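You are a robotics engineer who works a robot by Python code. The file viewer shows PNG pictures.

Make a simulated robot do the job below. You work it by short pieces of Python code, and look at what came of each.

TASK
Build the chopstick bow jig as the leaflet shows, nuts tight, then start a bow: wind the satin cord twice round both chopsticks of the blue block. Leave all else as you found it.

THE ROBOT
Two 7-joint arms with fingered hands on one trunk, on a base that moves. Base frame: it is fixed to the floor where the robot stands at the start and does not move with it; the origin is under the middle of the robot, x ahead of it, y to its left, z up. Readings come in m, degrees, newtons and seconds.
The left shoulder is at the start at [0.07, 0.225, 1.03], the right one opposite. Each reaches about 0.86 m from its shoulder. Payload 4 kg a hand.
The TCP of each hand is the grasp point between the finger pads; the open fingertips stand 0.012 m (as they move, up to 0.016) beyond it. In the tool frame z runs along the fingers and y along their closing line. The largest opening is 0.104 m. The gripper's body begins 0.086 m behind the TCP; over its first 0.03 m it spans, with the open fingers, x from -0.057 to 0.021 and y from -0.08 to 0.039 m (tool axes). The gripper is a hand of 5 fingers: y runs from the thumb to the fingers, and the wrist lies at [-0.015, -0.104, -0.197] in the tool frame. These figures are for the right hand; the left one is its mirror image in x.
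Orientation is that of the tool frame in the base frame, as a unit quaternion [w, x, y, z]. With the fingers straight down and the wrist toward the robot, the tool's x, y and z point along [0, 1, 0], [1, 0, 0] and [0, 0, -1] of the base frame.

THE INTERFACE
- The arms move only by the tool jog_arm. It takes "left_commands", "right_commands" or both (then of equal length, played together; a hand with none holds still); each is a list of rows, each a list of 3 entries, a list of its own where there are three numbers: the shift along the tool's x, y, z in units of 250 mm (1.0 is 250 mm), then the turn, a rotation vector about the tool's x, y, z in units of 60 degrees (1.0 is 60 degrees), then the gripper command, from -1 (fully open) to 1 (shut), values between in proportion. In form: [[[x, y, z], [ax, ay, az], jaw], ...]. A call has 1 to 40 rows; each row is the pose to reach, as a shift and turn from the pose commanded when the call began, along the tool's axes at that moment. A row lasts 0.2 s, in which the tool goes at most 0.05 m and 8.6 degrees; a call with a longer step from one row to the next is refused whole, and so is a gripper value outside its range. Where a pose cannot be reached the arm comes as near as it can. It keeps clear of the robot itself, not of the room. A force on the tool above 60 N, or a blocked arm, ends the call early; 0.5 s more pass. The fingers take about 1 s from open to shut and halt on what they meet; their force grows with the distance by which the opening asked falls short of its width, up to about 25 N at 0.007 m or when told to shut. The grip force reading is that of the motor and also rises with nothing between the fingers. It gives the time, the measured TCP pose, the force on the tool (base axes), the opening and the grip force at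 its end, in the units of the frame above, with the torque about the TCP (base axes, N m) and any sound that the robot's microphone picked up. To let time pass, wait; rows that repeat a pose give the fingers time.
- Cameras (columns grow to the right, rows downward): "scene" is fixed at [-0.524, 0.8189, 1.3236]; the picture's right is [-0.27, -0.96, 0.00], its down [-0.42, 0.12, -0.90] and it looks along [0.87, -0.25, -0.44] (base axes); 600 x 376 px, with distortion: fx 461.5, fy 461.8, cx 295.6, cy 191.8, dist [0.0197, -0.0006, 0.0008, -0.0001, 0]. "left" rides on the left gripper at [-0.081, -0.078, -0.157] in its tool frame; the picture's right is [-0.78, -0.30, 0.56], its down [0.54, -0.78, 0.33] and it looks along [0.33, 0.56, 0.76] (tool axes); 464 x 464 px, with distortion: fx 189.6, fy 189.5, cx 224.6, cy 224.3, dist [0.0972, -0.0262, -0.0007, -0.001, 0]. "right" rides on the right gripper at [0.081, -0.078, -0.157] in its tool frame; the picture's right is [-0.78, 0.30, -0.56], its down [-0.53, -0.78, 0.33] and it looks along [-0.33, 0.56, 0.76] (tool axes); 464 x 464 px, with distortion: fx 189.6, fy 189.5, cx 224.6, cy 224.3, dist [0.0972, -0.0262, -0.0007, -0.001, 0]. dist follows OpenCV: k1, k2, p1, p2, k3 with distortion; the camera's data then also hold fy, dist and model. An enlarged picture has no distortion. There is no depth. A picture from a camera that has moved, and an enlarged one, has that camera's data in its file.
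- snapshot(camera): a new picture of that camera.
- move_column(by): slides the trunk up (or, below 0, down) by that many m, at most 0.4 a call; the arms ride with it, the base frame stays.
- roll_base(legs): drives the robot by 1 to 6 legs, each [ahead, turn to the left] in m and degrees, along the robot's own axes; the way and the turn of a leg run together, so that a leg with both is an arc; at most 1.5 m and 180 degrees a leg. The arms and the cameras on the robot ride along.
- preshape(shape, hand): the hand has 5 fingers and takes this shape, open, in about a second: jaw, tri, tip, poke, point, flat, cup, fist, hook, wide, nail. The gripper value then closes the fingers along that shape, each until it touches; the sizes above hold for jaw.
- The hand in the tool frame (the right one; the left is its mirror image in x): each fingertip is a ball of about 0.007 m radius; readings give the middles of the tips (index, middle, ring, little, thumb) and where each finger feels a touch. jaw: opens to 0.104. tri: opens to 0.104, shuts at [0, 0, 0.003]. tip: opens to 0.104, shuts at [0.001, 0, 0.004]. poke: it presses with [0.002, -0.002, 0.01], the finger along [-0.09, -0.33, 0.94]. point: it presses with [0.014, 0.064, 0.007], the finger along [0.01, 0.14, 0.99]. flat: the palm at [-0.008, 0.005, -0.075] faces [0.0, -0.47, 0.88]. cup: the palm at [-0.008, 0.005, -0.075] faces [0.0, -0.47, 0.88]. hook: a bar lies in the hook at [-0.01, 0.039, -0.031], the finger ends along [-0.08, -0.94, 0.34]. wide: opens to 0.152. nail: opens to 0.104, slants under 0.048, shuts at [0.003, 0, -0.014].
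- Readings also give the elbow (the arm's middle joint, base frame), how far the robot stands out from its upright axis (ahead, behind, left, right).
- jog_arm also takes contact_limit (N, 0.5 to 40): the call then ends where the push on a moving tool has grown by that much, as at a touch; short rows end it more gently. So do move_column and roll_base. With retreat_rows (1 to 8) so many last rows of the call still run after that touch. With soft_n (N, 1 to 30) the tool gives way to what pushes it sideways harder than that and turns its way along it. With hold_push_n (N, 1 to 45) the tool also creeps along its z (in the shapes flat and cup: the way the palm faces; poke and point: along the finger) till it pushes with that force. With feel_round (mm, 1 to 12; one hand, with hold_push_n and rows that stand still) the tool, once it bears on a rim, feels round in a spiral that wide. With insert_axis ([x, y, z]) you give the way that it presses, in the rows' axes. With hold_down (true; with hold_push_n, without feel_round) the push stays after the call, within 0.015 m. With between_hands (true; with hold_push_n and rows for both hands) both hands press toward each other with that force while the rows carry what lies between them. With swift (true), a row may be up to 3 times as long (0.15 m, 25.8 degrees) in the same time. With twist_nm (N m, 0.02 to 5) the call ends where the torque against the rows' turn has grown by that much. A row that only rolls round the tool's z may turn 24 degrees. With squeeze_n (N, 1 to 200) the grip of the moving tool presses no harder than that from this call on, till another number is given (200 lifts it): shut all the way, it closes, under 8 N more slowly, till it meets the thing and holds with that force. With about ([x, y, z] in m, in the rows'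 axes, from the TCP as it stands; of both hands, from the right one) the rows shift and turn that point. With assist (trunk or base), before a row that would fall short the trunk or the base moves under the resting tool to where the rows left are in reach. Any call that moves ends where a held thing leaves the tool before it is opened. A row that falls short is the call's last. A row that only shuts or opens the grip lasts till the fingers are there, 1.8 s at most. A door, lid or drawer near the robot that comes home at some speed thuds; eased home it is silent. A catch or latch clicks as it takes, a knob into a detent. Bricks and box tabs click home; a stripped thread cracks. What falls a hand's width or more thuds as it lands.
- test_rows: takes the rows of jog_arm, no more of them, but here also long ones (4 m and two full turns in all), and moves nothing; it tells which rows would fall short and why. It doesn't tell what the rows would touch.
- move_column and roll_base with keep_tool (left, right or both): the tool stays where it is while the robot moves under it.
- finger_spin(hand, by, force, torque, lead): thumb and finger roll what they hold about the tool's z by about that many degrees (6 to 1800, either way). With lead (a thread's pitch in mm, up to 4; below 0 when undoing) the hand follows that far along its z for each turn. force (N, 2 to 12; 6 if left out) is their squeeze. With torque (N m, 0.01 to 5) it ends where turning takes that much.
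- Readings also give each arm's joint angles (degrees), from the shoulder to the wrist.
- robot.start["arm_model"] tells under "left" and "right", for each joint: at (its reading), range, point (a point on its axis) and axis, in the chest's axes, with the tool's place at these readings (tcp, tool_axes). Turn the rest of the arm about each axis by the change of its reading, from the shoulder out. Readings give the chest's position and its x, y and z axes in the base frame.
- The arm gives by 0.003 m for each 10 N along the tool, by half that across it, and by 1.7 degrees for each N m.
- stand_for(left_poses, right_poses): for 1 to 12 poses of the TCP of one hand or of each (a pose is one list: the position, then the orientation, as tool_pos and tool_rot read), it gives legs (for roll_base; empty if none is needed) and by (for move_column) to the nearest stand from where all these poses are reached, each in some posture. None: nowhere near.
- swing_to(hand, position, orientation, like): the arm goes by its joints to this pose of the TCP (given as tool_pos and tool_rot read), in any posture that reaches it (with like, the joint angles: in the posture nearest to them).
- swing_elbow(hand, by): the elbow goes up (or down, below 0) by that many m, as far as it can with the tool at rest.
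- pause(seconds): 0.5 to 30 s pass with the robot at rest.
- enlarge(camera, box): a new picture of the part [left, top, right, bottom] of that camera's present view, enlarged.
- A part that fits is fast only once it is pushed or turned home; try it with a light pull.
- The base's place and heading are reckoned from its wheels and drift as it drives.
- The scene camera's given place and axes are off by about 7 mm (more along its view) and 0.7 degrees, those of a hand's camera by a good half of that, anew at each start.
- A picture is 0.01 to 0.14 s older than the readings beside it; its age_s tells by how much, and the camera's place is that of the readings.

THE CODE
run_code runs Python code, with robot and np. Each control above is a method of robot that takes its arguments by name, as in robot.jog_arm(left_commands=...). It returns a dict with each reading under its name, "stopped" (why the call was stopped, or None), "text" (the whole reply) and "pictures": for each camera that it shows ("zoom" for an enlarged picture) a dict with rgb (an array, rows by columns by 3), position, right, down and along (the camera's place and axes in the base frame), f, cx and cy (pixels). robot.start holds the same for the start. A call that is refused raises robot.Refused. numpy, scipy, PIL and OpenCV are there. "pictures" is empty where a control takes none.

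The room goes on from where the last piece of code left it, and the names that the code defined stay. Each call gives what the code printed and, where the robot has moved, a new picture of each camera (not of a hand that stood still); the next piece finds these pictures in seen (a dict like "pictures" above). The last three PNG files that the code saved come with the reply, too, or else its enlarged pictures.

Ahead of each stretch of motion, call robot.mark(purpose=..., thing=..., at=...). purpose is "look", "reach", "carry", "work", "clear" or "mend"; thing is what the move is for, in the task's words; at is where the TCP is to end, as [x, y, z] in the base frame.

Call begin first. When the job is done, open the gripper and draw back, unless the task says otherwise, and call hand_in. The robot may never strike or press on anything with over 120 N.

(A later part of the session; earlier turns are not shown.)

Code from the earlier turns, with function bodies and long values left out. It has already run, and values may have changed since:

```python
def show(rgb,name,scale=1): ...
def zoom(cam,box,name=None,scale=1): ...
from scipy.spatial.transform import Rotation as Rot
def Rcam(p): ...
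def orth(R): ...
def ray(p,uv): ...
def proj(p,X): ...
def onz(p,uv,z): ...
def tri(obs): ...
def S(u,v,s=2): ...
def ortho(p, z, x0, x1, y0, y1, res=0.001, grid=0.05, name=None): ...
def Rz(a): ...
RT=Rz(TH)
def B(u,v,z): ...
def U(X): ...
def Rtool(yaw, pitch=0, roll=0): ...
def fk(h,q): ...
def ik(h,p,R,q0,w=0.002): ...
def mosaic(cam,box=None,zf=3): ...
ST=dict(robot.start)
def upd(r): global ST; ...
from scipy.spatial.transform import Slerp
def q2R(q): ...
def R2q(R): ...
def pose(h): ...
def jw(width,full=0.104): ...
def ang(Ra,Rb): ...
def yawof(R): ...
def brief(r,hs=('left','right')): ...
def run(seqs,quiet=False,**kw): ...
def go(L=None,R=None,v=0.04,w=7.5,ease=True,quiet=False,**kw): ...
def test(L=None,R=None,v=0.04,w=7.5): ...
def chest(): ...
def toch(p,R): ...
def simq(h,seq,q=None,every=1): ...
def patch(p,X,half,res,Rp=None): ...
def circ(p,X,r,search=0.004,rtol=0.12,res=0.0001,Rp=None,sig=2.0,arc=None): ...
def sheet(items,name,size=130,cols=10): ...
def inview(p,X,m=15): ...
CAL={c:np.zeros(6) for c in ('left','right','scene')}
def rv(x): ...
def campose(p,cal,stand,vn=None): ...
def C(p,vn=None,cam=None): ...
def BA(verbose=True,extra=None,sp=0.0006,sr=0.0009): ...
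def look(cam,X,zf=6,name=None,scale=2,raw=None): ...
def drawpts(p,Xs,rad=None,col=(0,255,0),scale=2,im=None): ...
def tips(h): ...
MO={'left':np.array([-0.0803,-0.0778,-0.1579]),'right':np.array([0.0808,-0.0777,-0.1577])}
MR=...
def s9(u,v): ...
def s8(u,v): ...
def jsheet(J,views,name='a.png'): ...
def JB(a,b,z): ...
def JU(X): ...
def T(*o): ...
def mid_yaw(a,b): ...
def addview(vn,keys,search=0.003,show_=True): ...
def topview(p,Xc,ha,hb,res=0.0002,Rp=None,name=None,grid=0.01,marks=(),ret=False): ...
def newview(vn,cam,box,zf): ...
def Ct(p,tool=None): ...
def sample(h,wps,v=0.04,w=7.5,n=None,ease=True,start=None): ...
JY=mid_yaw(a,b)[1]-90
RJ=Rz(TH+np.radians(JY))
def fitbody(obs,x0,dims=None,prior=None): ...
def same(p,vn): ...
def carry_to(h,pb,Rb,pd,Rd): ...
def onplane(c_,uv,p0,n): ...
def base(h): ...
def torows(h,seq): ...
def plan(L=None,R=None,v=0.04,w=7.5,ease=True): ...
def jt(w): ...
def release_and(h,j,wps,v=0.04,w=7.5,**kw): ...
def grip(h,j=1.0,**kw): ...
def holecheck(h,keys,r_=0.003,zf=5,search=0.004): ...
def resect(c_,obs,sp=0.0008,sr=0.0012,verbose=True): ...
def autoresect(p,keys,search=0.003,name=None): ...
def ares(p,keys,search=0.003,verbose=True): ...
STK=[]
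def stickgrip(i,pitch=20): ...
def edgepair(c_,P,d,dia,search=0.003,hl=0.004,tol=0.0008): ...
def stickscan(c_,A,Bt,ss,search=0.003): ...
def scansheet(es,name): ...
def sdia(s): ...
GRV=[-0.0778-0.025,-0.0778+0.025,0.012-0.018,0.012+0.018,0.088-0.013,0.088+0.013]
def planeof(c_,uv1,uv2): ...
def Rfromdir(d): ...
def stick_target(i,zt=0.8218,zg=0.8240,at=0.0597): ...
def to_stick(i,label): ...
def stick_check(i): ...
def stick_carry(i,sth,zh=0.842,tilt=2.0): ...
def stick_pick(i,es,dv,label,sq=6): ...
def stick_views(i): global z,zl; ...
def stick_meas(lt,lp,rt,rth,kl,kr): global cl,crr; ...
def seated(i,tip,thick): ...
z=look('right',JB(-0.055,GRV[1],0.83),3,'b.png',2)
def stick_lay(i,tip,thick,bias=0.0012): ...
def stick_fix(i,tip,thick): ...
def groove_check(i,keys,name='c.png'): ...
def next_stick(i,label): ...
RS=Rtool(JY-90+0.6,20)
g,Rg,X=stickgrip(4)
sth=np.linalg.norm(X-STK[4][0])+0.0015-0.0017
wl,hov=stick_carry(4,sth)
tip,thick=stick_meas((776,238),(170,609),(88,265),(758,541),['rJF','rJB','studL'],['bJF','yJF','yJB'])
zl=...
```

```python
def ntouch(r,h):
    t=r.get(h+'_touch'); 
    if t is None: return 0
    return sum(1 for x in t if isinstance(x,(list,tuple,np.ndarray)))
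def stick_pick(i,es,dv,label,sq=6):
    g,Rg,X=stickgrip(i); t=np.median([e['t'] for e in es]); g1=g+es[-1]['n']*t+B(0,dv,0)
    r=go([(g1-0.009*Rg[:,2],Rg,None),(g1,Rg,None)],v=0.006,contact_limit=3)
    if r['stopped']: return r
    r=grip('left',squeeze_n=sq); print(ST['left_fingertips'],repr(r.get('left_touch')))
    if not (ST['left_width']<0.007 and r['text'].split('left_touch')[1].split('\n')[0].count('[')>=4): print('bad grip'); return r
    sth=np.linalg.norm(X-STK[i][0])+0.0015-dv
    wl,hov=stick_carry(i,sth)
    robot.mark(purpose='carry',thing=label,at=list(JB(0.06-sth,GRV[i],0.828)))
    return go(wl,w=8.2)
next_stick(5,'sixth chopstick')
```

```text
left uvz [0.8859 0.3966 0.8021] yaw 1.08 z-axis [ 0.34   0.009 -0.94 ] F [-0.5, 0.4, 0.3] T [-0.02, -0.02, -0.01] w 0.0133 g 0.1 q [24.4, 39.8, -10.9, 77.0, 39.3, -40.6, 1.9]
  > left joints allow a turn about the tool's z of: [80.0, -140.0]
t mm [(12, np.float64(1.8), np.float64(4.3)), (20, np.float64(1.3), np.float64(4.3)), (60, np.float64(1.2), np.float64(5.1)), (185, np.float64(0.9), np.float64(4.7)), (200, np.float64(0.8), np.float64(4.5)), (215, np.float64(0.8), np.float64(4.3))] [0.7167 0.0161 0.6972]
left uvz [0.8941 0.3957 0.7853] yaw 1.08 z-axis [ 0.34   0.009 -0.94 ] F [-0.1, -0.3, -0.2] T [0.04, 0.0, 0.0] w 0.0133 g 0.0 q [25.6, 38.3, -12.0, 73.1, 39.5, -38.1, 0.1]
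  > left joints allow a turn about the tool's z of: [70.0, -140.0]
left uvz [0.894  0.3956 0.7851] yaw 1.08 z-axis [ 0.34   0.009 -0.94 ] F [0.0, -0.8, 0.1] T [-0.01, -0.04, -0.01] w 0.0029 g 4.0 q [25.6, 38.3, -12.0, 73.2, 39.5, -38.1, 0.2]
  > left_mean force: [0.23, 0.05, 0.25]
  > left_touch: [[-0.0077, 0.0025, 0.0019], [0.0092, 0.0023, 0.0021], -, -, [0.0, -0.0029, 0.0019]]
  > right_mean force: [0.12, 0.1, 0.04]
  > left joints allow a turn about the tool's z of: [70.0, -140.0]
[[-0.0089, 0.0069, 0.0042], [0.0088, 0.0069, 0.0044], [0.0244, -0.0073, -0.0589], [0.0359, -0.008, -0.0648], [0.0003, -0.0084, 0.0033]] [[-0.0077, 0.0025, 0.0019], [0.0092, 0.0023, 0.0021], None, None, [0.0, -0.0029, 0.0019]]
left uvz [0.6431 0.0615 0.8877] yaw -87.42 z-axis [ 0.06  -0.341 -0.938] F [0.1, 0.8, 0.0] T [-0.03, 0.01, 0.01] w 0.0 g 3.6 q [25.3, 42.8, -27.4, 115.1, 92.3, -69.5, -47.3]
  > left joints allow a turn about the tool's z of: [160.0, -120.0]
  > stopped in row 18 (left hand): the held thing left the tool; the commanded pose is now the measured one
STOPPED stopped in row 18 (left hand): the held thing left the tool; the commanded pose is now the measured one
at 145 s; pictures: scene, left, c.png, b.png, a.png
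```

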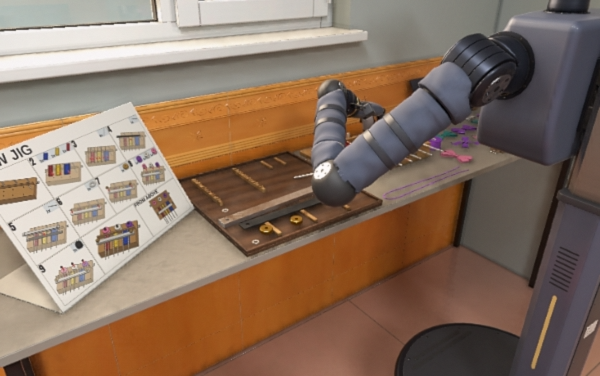

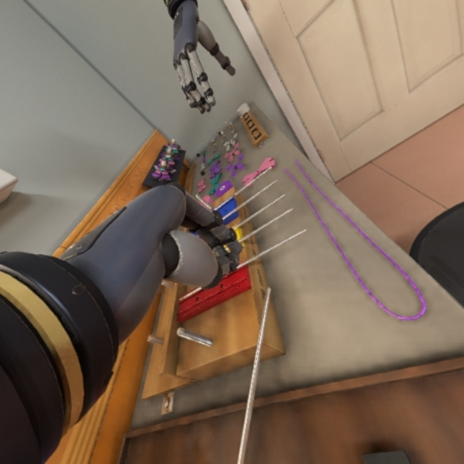

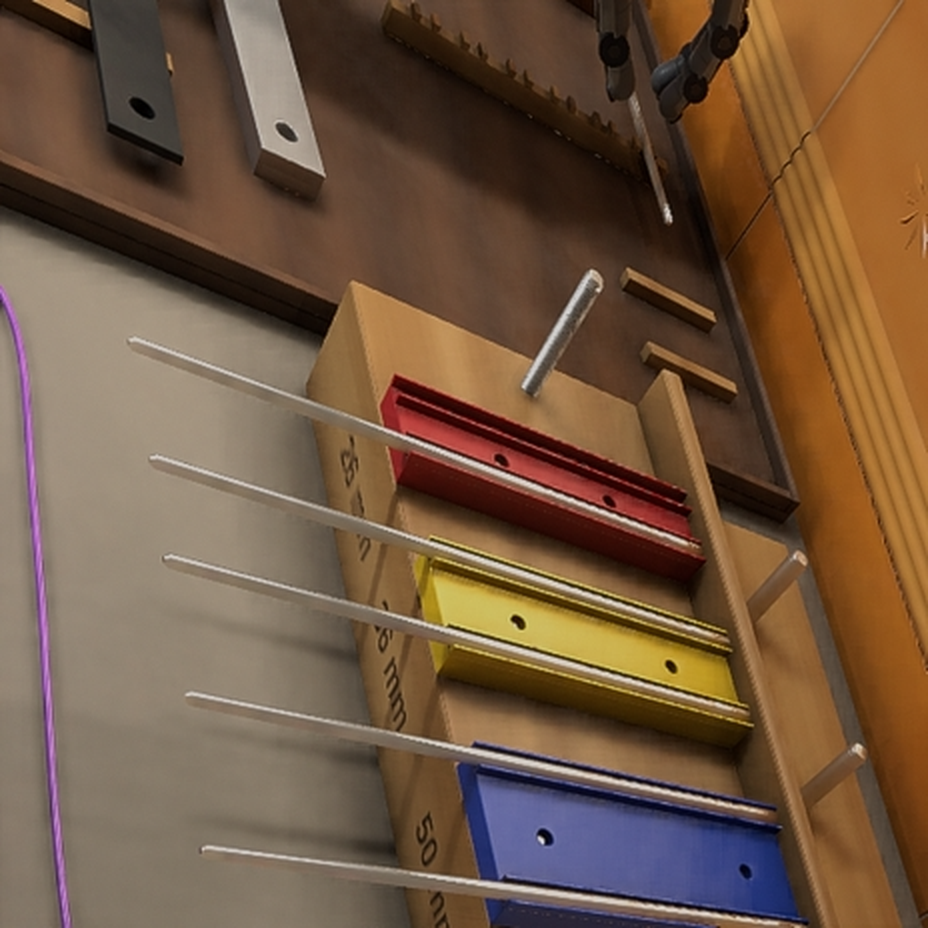

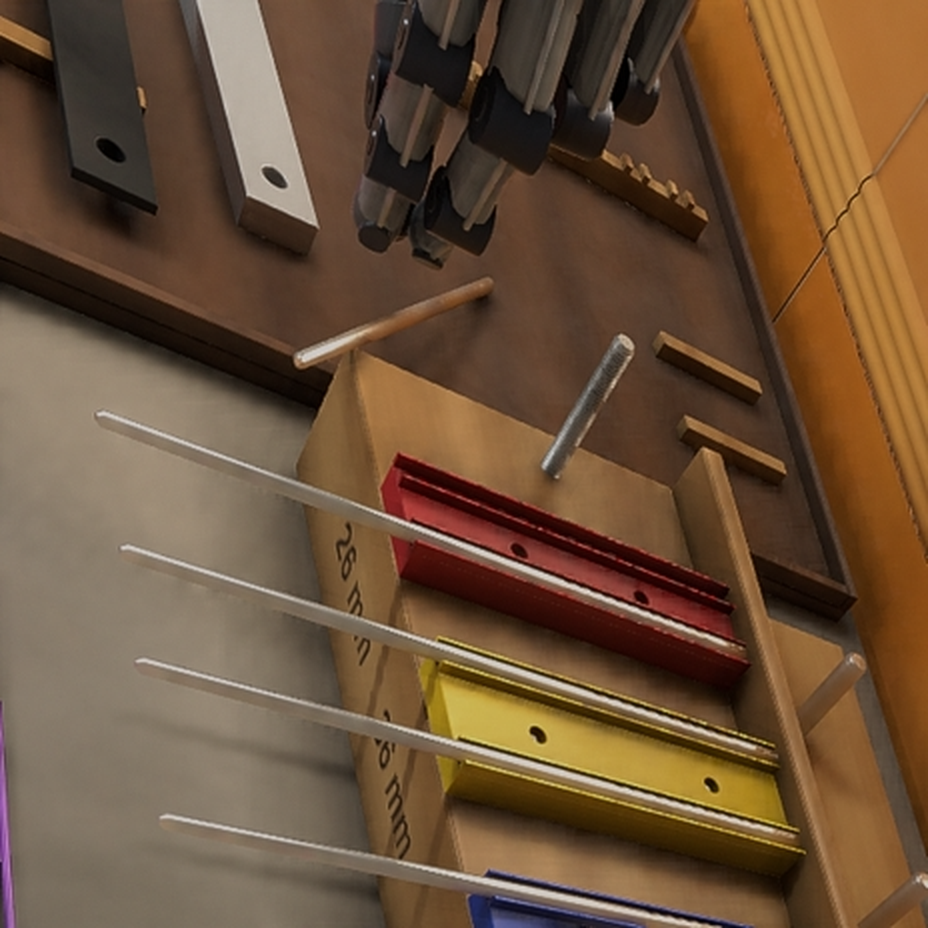

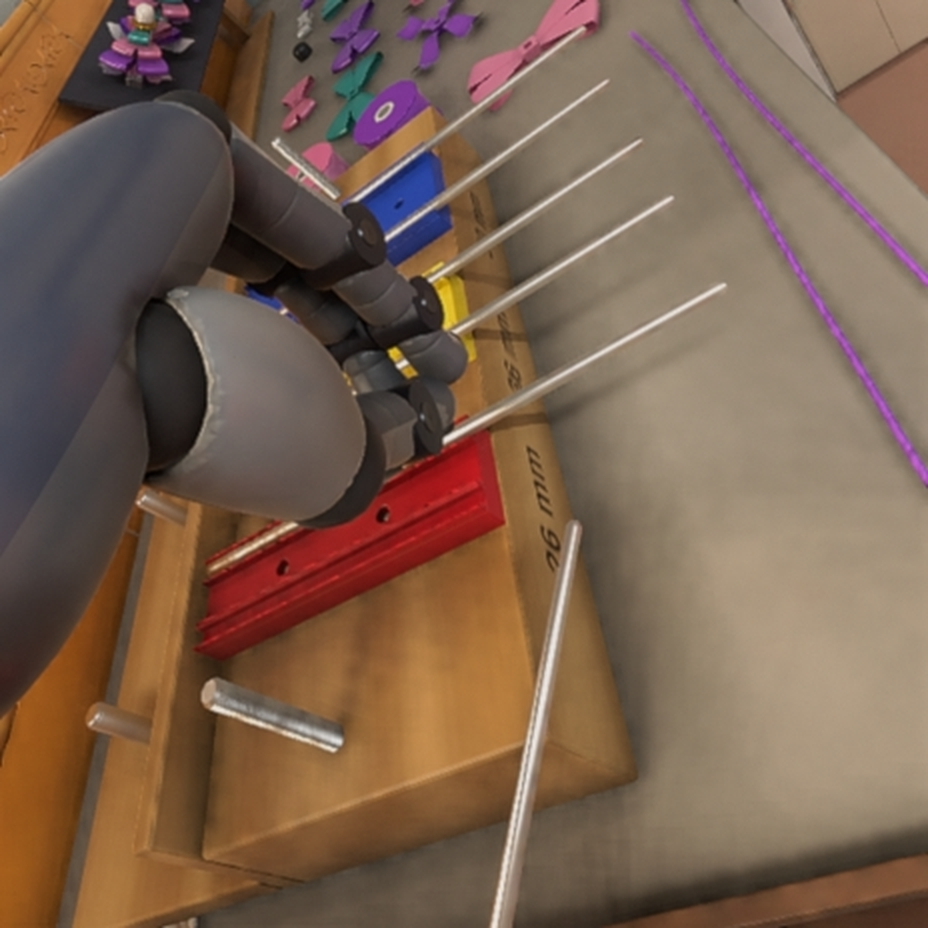

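```python
crr=ares(z,['yJF','yJB','studL']); cl=ares(zl,['rJF','rJB','studL'])
tip,e=tri([(cl,S(574,523)),(crr,S(298,360))])
o1,n1=planeof(cl,S(574,523),S(502,925)); o_,d_=ray(crr,S(491,285)); thick=o_+d_*((o1-o_)@n1)/(d_@n1)
print(JU(tip),JU(thick),U(tip),U(thick),np.linalg.norm(tip-thick),e)
zs=look('scene',thick,6,'a.png',2); print(proj(C(zs),thick)*2)
d=(thick-tip)/np.linalg.norm(thick-tip); print(RT.T@d, np.degrees(np.arctan2(*(RT.T@d)[[1,0]])),np.degrees(np.arcsin(d[2])))
for s in (0.11,0.13,0.14,0.148): print(s,JU(thick-d*s))
zz=look('left',(tip+thick)/2,2.5,'b.png',2)
```

```text
resect shift [-1.    0.45  0.71] [0.08 0.03 0.03] res [-0.14 -0.08 -0.01  0.07  0.12 -0.07]
resect shift [-1.06  0.17  0.24] [ 0.01  0.03 -0.02] res [ 0.38 -0.13  0.12  0.05 -0.56  0.05]
[-0.1045  0.126   0.8256] [0.0338 0.3098 0.7662] [0.6396 0.0758 0.8256] [0.774  0.2625 0.7662] 0.2375706897118728 [np.float64(3.202117598077493e-05), np.float64(3.202117598076625e-05)]
[[608.482  391.4625]]
[ 0.5658  0.7857 -0.2501] 54.242110495221716 -14.486329129371981
0.11 [-0.0302  0.2247  0.7937]
0.13 [-0.0419  0.2092  0.7987]
0.14 [-0.0477  0.2015  0.8012]
0.148 [-0.0524  0.1953  0.8032]
at 145 s; pictures: a.png, b.png
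```

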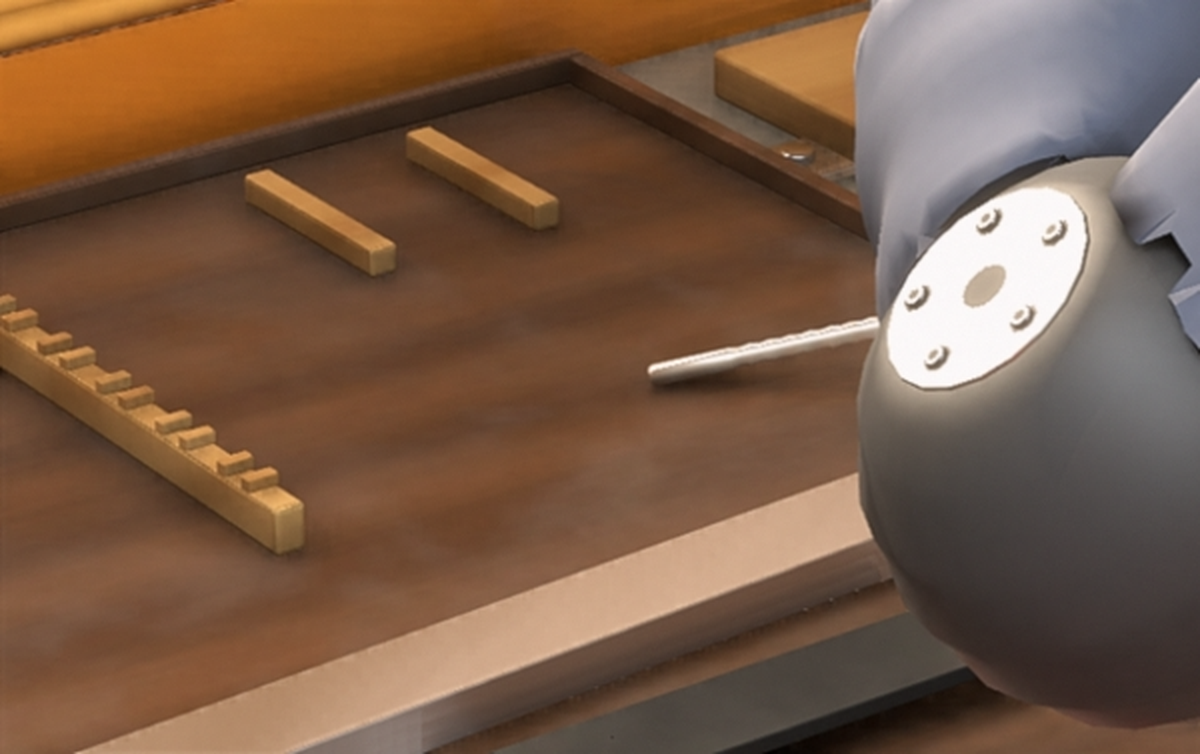

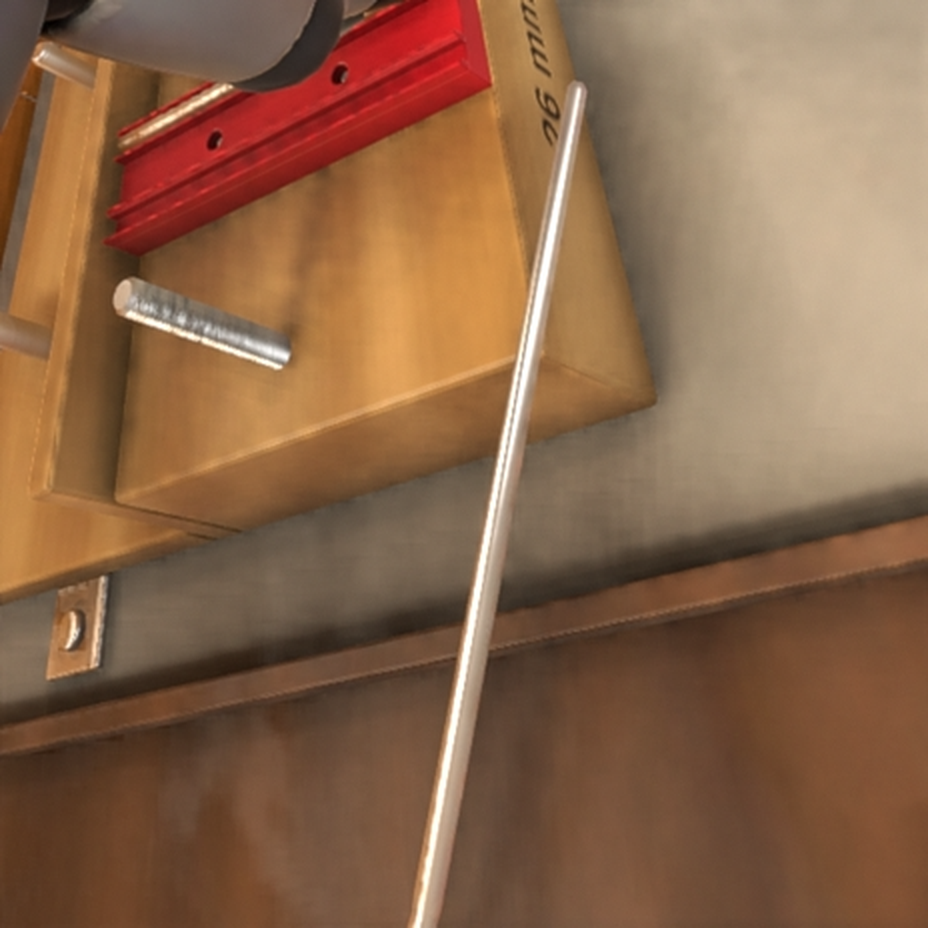

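```python
thick,e=tri([(C(zs),S(650,375)),(crr,S(491,285))]); print(JU(thick),e,np.linalg.norm(thick-tip))
d=(thick-tip)/np.linalg.norm(thick-tip)
cz=ares(zz,['rJF','rJB','studL']); es=stickscan(cz,thick,tip,[0.07,0.1,0.13,0.15,0.2,0.215]); print([(round(e['t']*1e3,1)) for e in es])
Rl=Rfromdir(d)  # x along stick, y left, z up
Rg=np.array([Rl[:,0],-Rl[:,1],-Rl[:,2]]).T@rv([-np.radians(20),0,0]); print(RT.T@Rg,np.linalg.det(Rg))
X=thick-d*0.147; g=X-0.0034*Rg[:,2]
p,R=base('left')
wl=[(p+B(0.01,0.04,0.0),None,jw(0.013)),(g-0.06*Rg[:,2],Rg,None),(g-0.02*Rg[:,2],Rg,None,0.02)]
wl[0]=(wl[0][0],Slerp([0,1],Rot.from_matrix([R,Rg]))(0.45).as_matrix(),wl[0][2])
test(wl)
robot.mark(purpose='mend',thing='dropped sixth chopstick',at=list(g))
r=go(wl); print(ST['left_fingertips'])
ml=mosaic('left',[130,200,330,330],5); ct=Ct(ml)
es=stickscan(ct,thick,tip,[0.02,0.04,0.06,0.175,0.185,0.2,0.215],search=0.004); print([(int(e['st']*1e3),round(e['t']*1e3,1),round(e['w']*1e3,1)) for e in es],Rg.T@es[-1]['n'])
z=look('right',X,5,'b.png',2); show(ml['rgb'],'a.png')
```

```text
[0.0291 0.3013 0.7706] [np.float64(0.0004935075064662844), np.float64(0.0004935075064661297)] 0.22714726720594874
resect shift [-0.7   0.1   0.25] [ 0.    0.03 -0.01] res [ 0.09 -0.21  0.3   0.07 -0.42  0.1 ]
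[np.float64(-0.8), np.float64(-0.6), np.float64(-0.4), np.float64(0.6), np.float64(0.8)]
[[ 0.572   0.8078  0.1421]
 [ 0.7837 -0.4871 -0.3854]
 [-0.2421  0.3318 -0.9117]] 1.0
11 rows: every row is in reach
left fingertips at the last pose, as now bent (base frame): [[0.601, 0.352, 0.827], [0.605, 0.369, 0.823], [0.584, 0.406, 0.875], [0.585, 0.419, 0.878], [0.594, 0.362, 0.824]]
left uvz [0.6847 0.1477 0.8283] yaw -31.02 z-axis [ 0.138 -0.391 -0.91 ] F [-0.1, 0.3, 0.5] T [0.02, 0.0, -0.01] w 0.0133 g 0.2 q [0.6, 48.6, -13.7, 118.5, 66.3, -43.9, -4.4]
  > left joints allow a turn about the tool's z of: [190.0, -100.0]
[[-0.0085, 0.0149, 0.0043], [0.0089, 0.0139, 0.0044], [0.0251, -0.0068, -0.0551], [0.0366, -0.0083, -0.0616], [-0.0003, -0.0134, 0.0035]]
[(20, np.float64(0.3), np.float64(5.2)), (40, np.float64(0.4), np.float64(4.8)), (60, np.float64(0.7), np.float64(4.3)), (175, np.float64(0.5), np.float64(4.4)), (185, np.float64(0.7), np.float64(4.5)), (200, np.float64(0.8), np.float64(4.4)), (215, np.float64(0.8), np.float64(4.2))] [ 0.      0.9188 -0.3947]
at 148 s; pictures: scene, left, b.png, a.png
```

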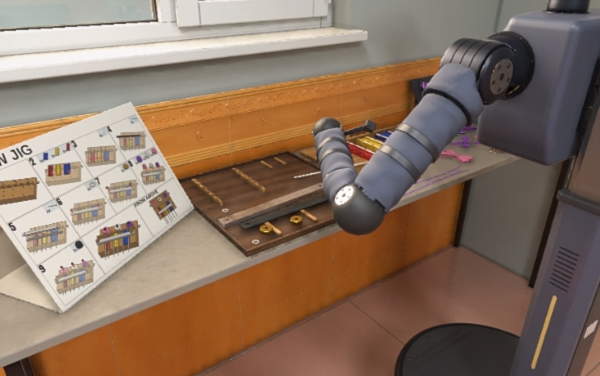

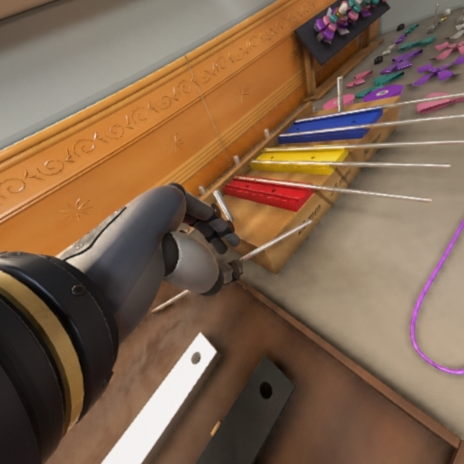

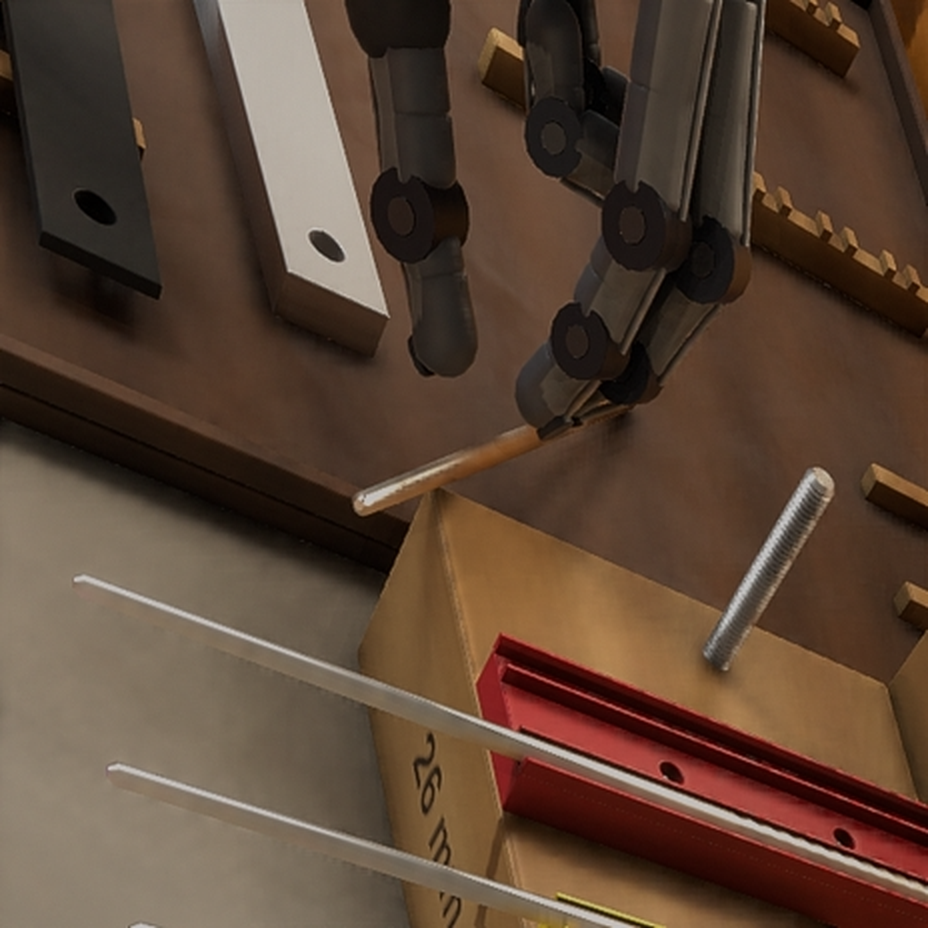

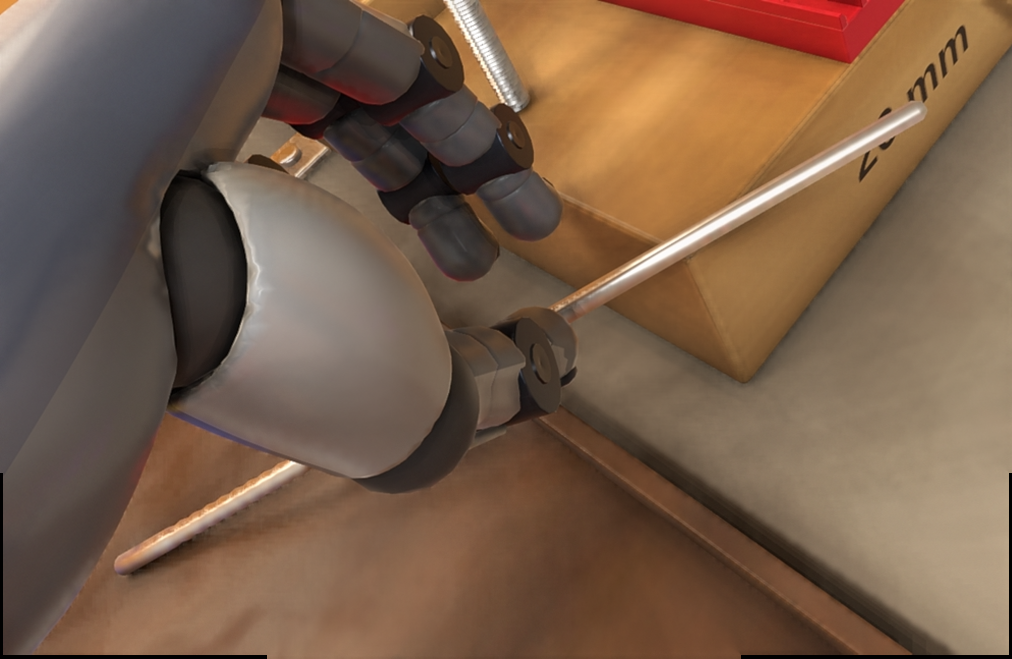

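```python
g1=g+es[-1]['n']*0.0006
r=go([(g1-0.010*Rg[:,2],Rg,jw(0.0082)),(g1,Rg,None)],v=0.005,contact_limit=3)
if not r['stopped']:
    r=grip('left',squeeze_n=7); print(ST['left_fingertips'])
    if sum(x is not None for x in r['left_touch'])>=3:
        p,R=base('left'); sth=0.148
        Rh=rv(-RJ[:,1]*np.radians(2.5))@RS; hov=JB(0.053-sth,GRV[5],0.842)+Rh[:,1]*0.001-Rh[:,2]*0.003
        Rm=Slerp([0,1],Rot.from_matrix([R,Rh]))
        wl=[(p,R,None),(p+[0,0,0.012],R,None,0.008),(p+[0,0,0.05],Rtool(-36,20),None,0.02),(JB(-0.075,0.175,0.895),Rtool(-52,20,0),None,0.03),(hov+RJ@[-0.002,0.012,0.052],Rh,None,0.03),(hov+RJ@[-0.002,0,0.018],Rh,None,0.025),(hov,Rh,None,0.015)]
        robot.mark(purpose='carry',thing='sixth chopstick',at=list(JB(0.06-sth,GRV[5],0.828)))
        s=plan(wl,w=6.5); s['left']=[(p,R,1.0)]+s['left']
        print([np.round(JU(a+b@[0.149,0,0.008]),3) for a,b,_ in s['left']][3:])
        r=run(s)
stick_views(5)
```

```text
left uvz [0.6844 0.1398 0.8086] yaw -31.19 z-axis [ 0.142 -0.384 -0.912] F [-0.3, 0.5, 0.3] T [-0.02, 0.01, 0.04] w 0.0095 g 0.1 q [0.3, 46.5, -15.7, 117.0, 63.6, -42.5, -5.4]
  > left joints allow a turn about the tool's z of: [190.0, -110.0]
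left uvz [0.6844 0.1397 0.8086] yaw -31.19 z-axis [ 0.142 -0.384 -0.912] F [-0.4, 0.8, 0.2] T [0.01, 0.0, -0.01] w 0.0001 g 7.6 q [0.3, 46.5, -15.7, 117.0, 63.5, -42.5, -5.4]
  > left_mean force: [-0.1, 0.12, 0.17]
  > right_mean force: [-0.15, 0.19, 0.23]
  > left joints allow a turn about the tool's z of: [190.0, -110.0]
[[-0.0082, 0.0049, 0.0041], [0.0086, 0.0047, 0.0031], [0.0259, -0.007, -0.0586], [0.0359, -0.0073, -0.0667], [0.0, -0.0032, 0.0025]]
Traceback (most recent call last):
  File "code81", line 6, in <module>
    if sum(x is not None for x in r['left_touch'])>=3:
                                  ~^^^^^^^^^^^^^^
KeyError: 'left_touch'
at 151 s; pictures: scene, left
```

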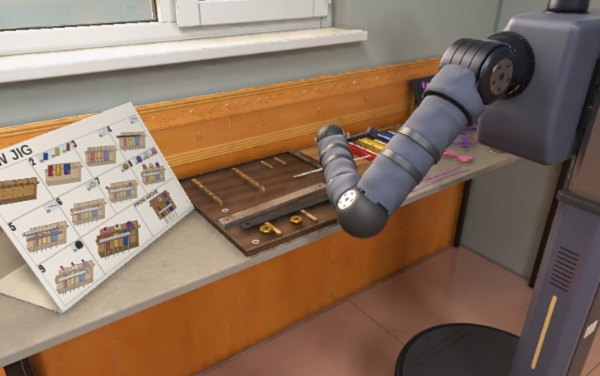

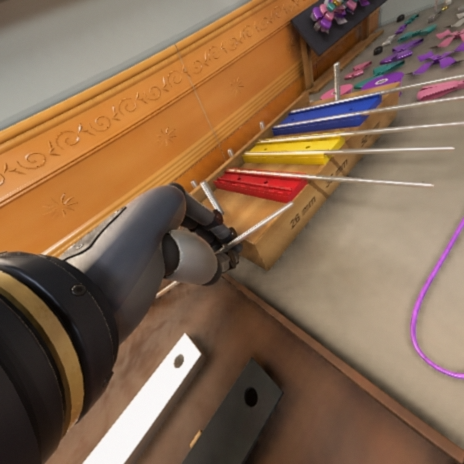

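```python
ml=mosaic('left',[130,180,330,330],5); show(ml['rgb'],'a.png',1.2)
z=look('right',X,5,'b.png',2); zs=look('scene',thick,6,'c.png',2)
```

```text
at 151 s; pictures: a.png, b.png, c.png
```

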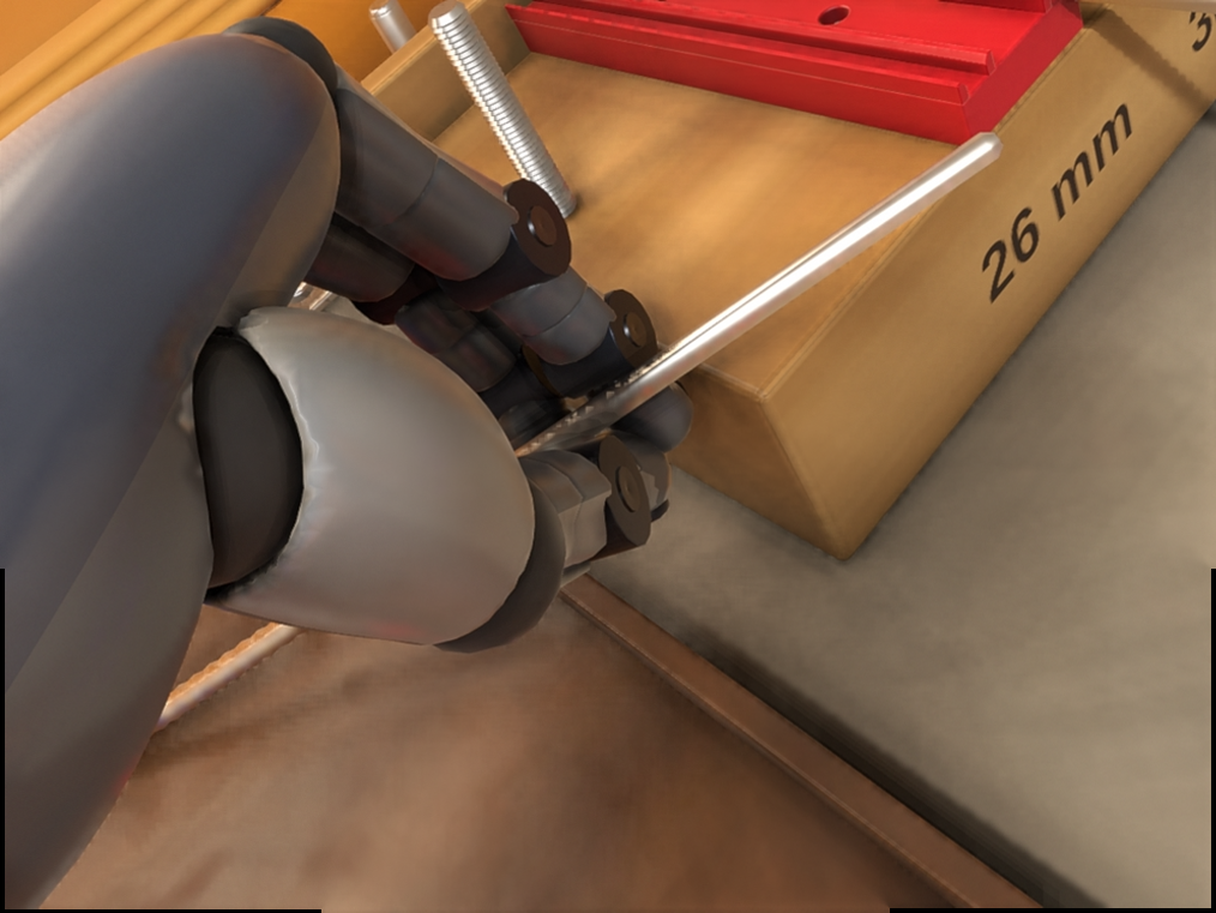

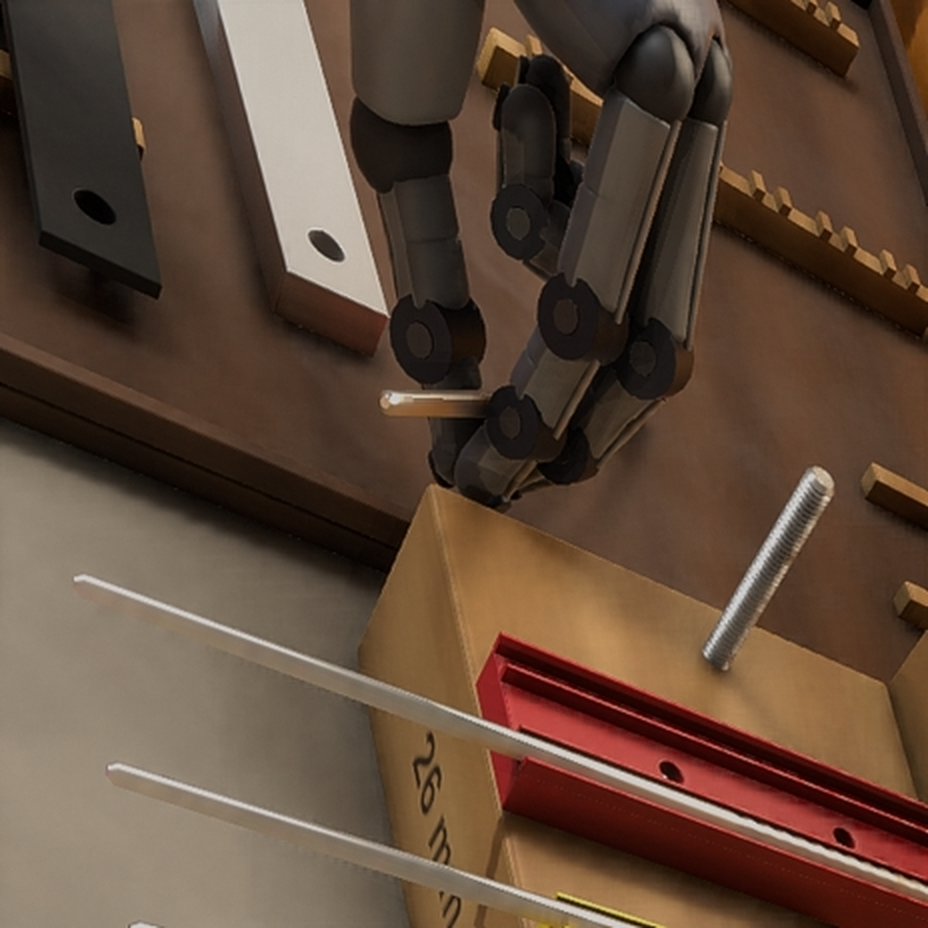

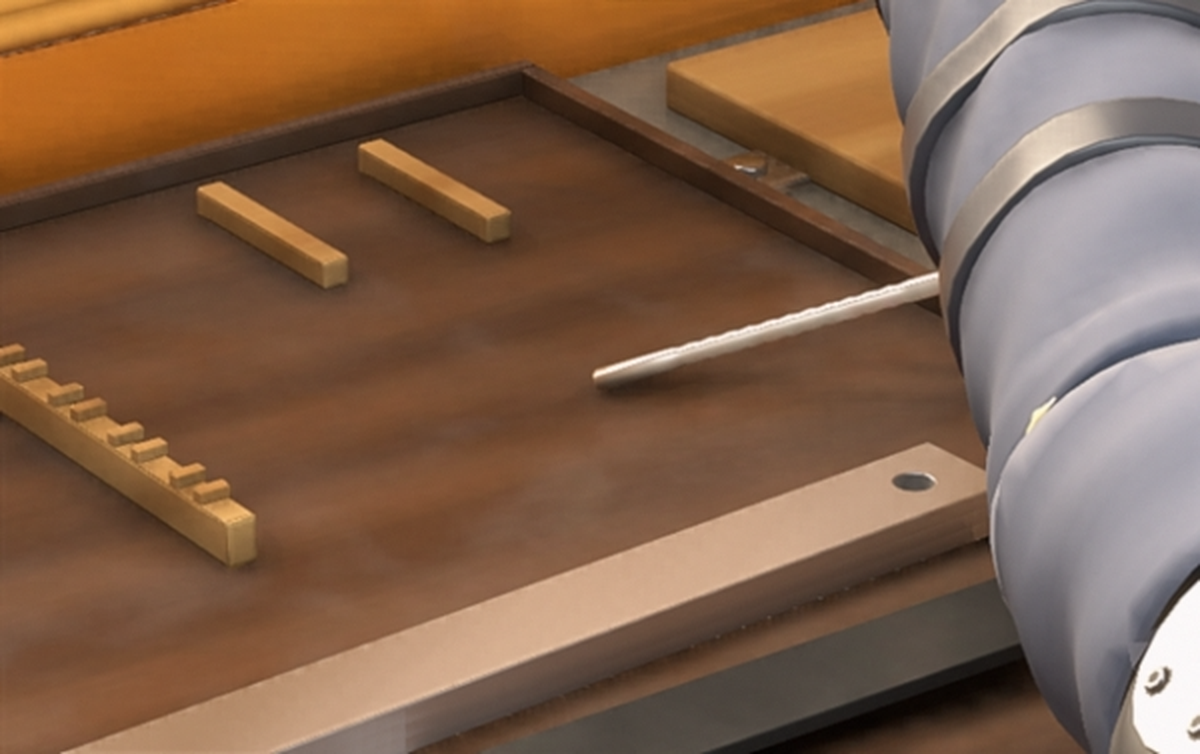

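```python
p,R=base('left'); p1=p+RJ@[0.003,0.001,0]
seq=[(p1,R,1.0)]+[(p1,R,jw(w)) for w in (0.0035,0.005,0.0065,0.008,0.0095,0.0105,0.0105)]
r=run({'left':seq}); print(ST['left_fingertips'])
ml=mosaic('left',[130,180,330,330],5); show(ml['rgb'],'a.png',1.2)
z=look('right',X,6,'b.png',2); zs=look('scene',thick,6,'c.png',2)
```

```text
left uvz [0.6874 0.1388 0.8081] yaw -31.19 z-axis [ 0.142 -0.384 -0.912] F [-0.7, 0.6, -0.2] T [-0.02, 0.0, 0.0] w 0.0118 g 0.0 q [0.9, 46.3, -16.0, 116.5, 63.8, -42.6, -5.7]
  > left_mean force: [0.01, -0.08, 0.06]
  > right_mean force: [-0.12, 0.12, 0.19]
  > left joints allow a turn about the tool's z of: [190.0, -110.0]
[[-0.0079, 0.012, 0.0031], [0.0079, 0.0114, 0.004], [0.025, -0.0073, -0.0545], [0.037, -0.0084, -0.0624], [0.0001, -0.0129, 0.0036]]
at 153 s; pictures: scene, left, a.png, b.png, c.png
```

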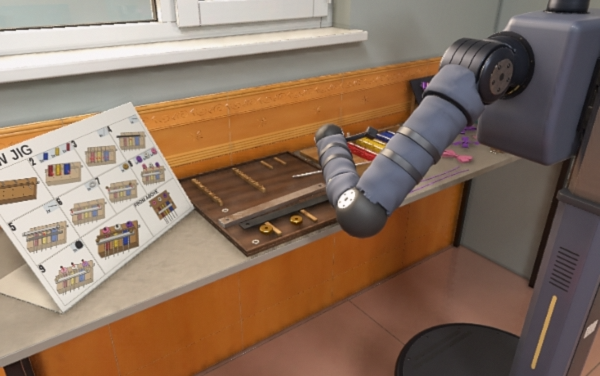

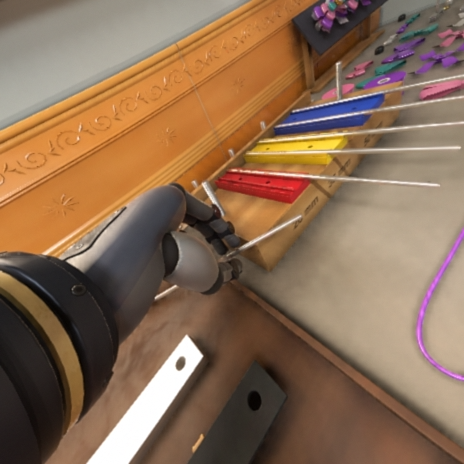

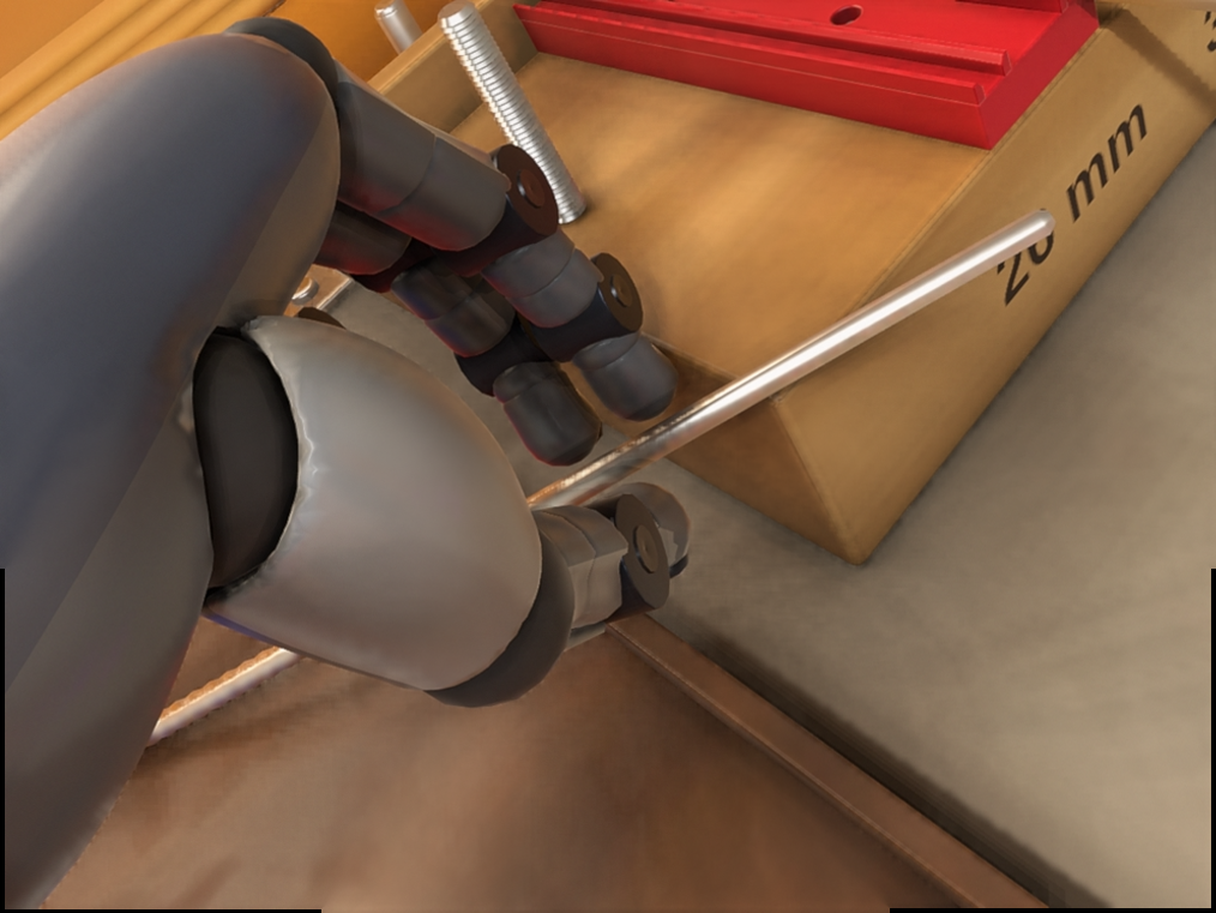

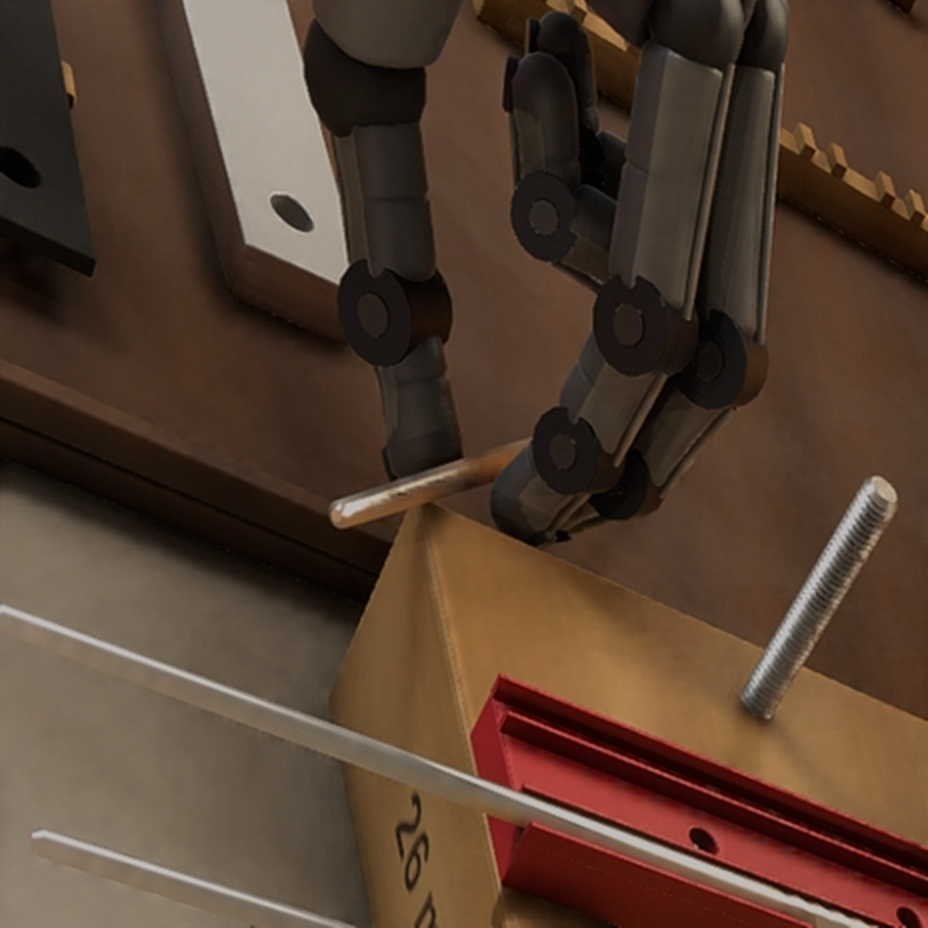

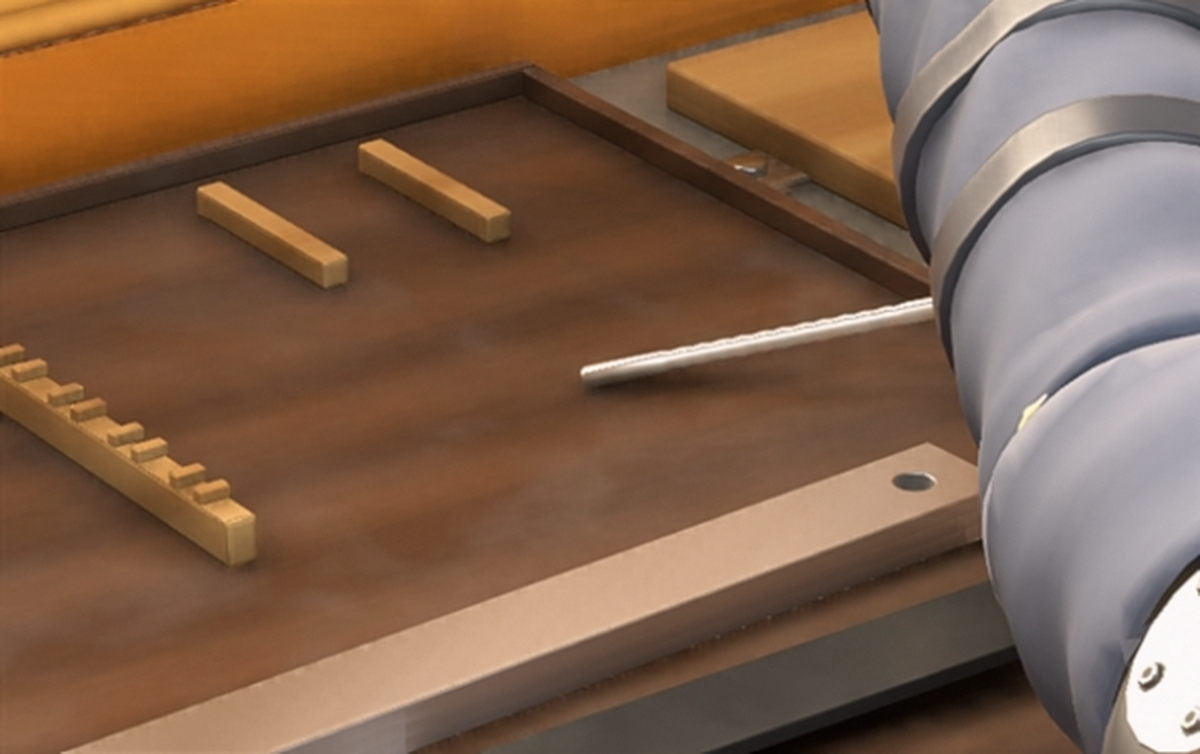

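```python
def tool_from_cam(c_,h):
    Rc_=Rcam(c_)@rv(CAL[h][:3]).T; R=Rc_@MR[h].T; return c_['position']-Rc_@CAL[h][3:]-R@MO[h],R
big=mosaic('left',[180,130,380,280],5); cl0=ares(big,['rJF','studL','yJF','bJF'])
zz=look('right',JB(-0.02,0.1,0.83),3.5); cr0=ares(zz,['studL','yJF','yJB'])
def withpose(p,c_):
    q=dict(p); q.update({k:c_[k] for k in ('position','right','down','along')}); return q
cl=withpose(ml,cl0); crr=withpose(z,cr0)
tip,e=tri([(cl,S(1050,220,1.2)),(crr,S(341,513))]); thick=onz(C(zs),S(585,377),0.7703)
o1,n1=planeof(cl,S(1040,225,1.2),S(170,724,1.2)); print('thick off left plane',(thick-o1)@n1); thick=thick-n1*((thick-o1)@n1)
print(JU(tip),JU(thick),np.linalg.norm(tip-thick),e)
pt,Rt=tool_from_cam(cl,'left'); p,R=pose('left'); print('tool by camera - reading',R.T@(pt-p),ang(R,Rt))
for P_,R_ in ((pt,Rt),(p,R)):
    a,b=R_.T@(tip-P_),R_.T@(thick-P_); print(a,b,'at x=0',a+(b-a)*(-a[0])/(b[0]-a[0]))
drawpts(crr,[pt+Rt@np.array(t) for t in np.array(ST['left_fingertips'])[[0,1,4]]],0.007).save('a.png')
drawpts(cl,[pt+Rt@np.array(t) for t in np.array(ST['left_fingertips'])[[0,1,4]]],0.007,scale=1).save('b.png')
```

```text
resect shift [0.56 0.76 0.21] [ 0.04 -0.01  0.03] res [ 0.22 -0.   -0.15 -0.17 -0.14  0.18]
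resect shift [-0.12  0.09  0.11] [ 0.01  0.01 -0.01] res [ 0.04  0.   -0.03 -0.12 -0.01  0.1 ]
thick off left plane 0.0007071652061481427
[-0.1022  0.1302  0.8244] [0.0353 0.3015 0.7698] 0.22638047393473515 [np.float64(0.0005114641810516426), np.float64(0.000511464181051448)]
tool by camera - reading [ 0.0013 -0.001  -0.0019] 0.06672218405268861
[-0.0774 -0.0017  0.003 ] [0.1489 0.003  0.0052] at x=0 [ 0.     -0.0001  0.0037]
[-0.0761 -0.0028  0.0012] [0.1502 0.0021 0.0032] at x=0 [ 0.     -0.0011  0.0018]
at 153 s; pictures: a.png, b.png
```

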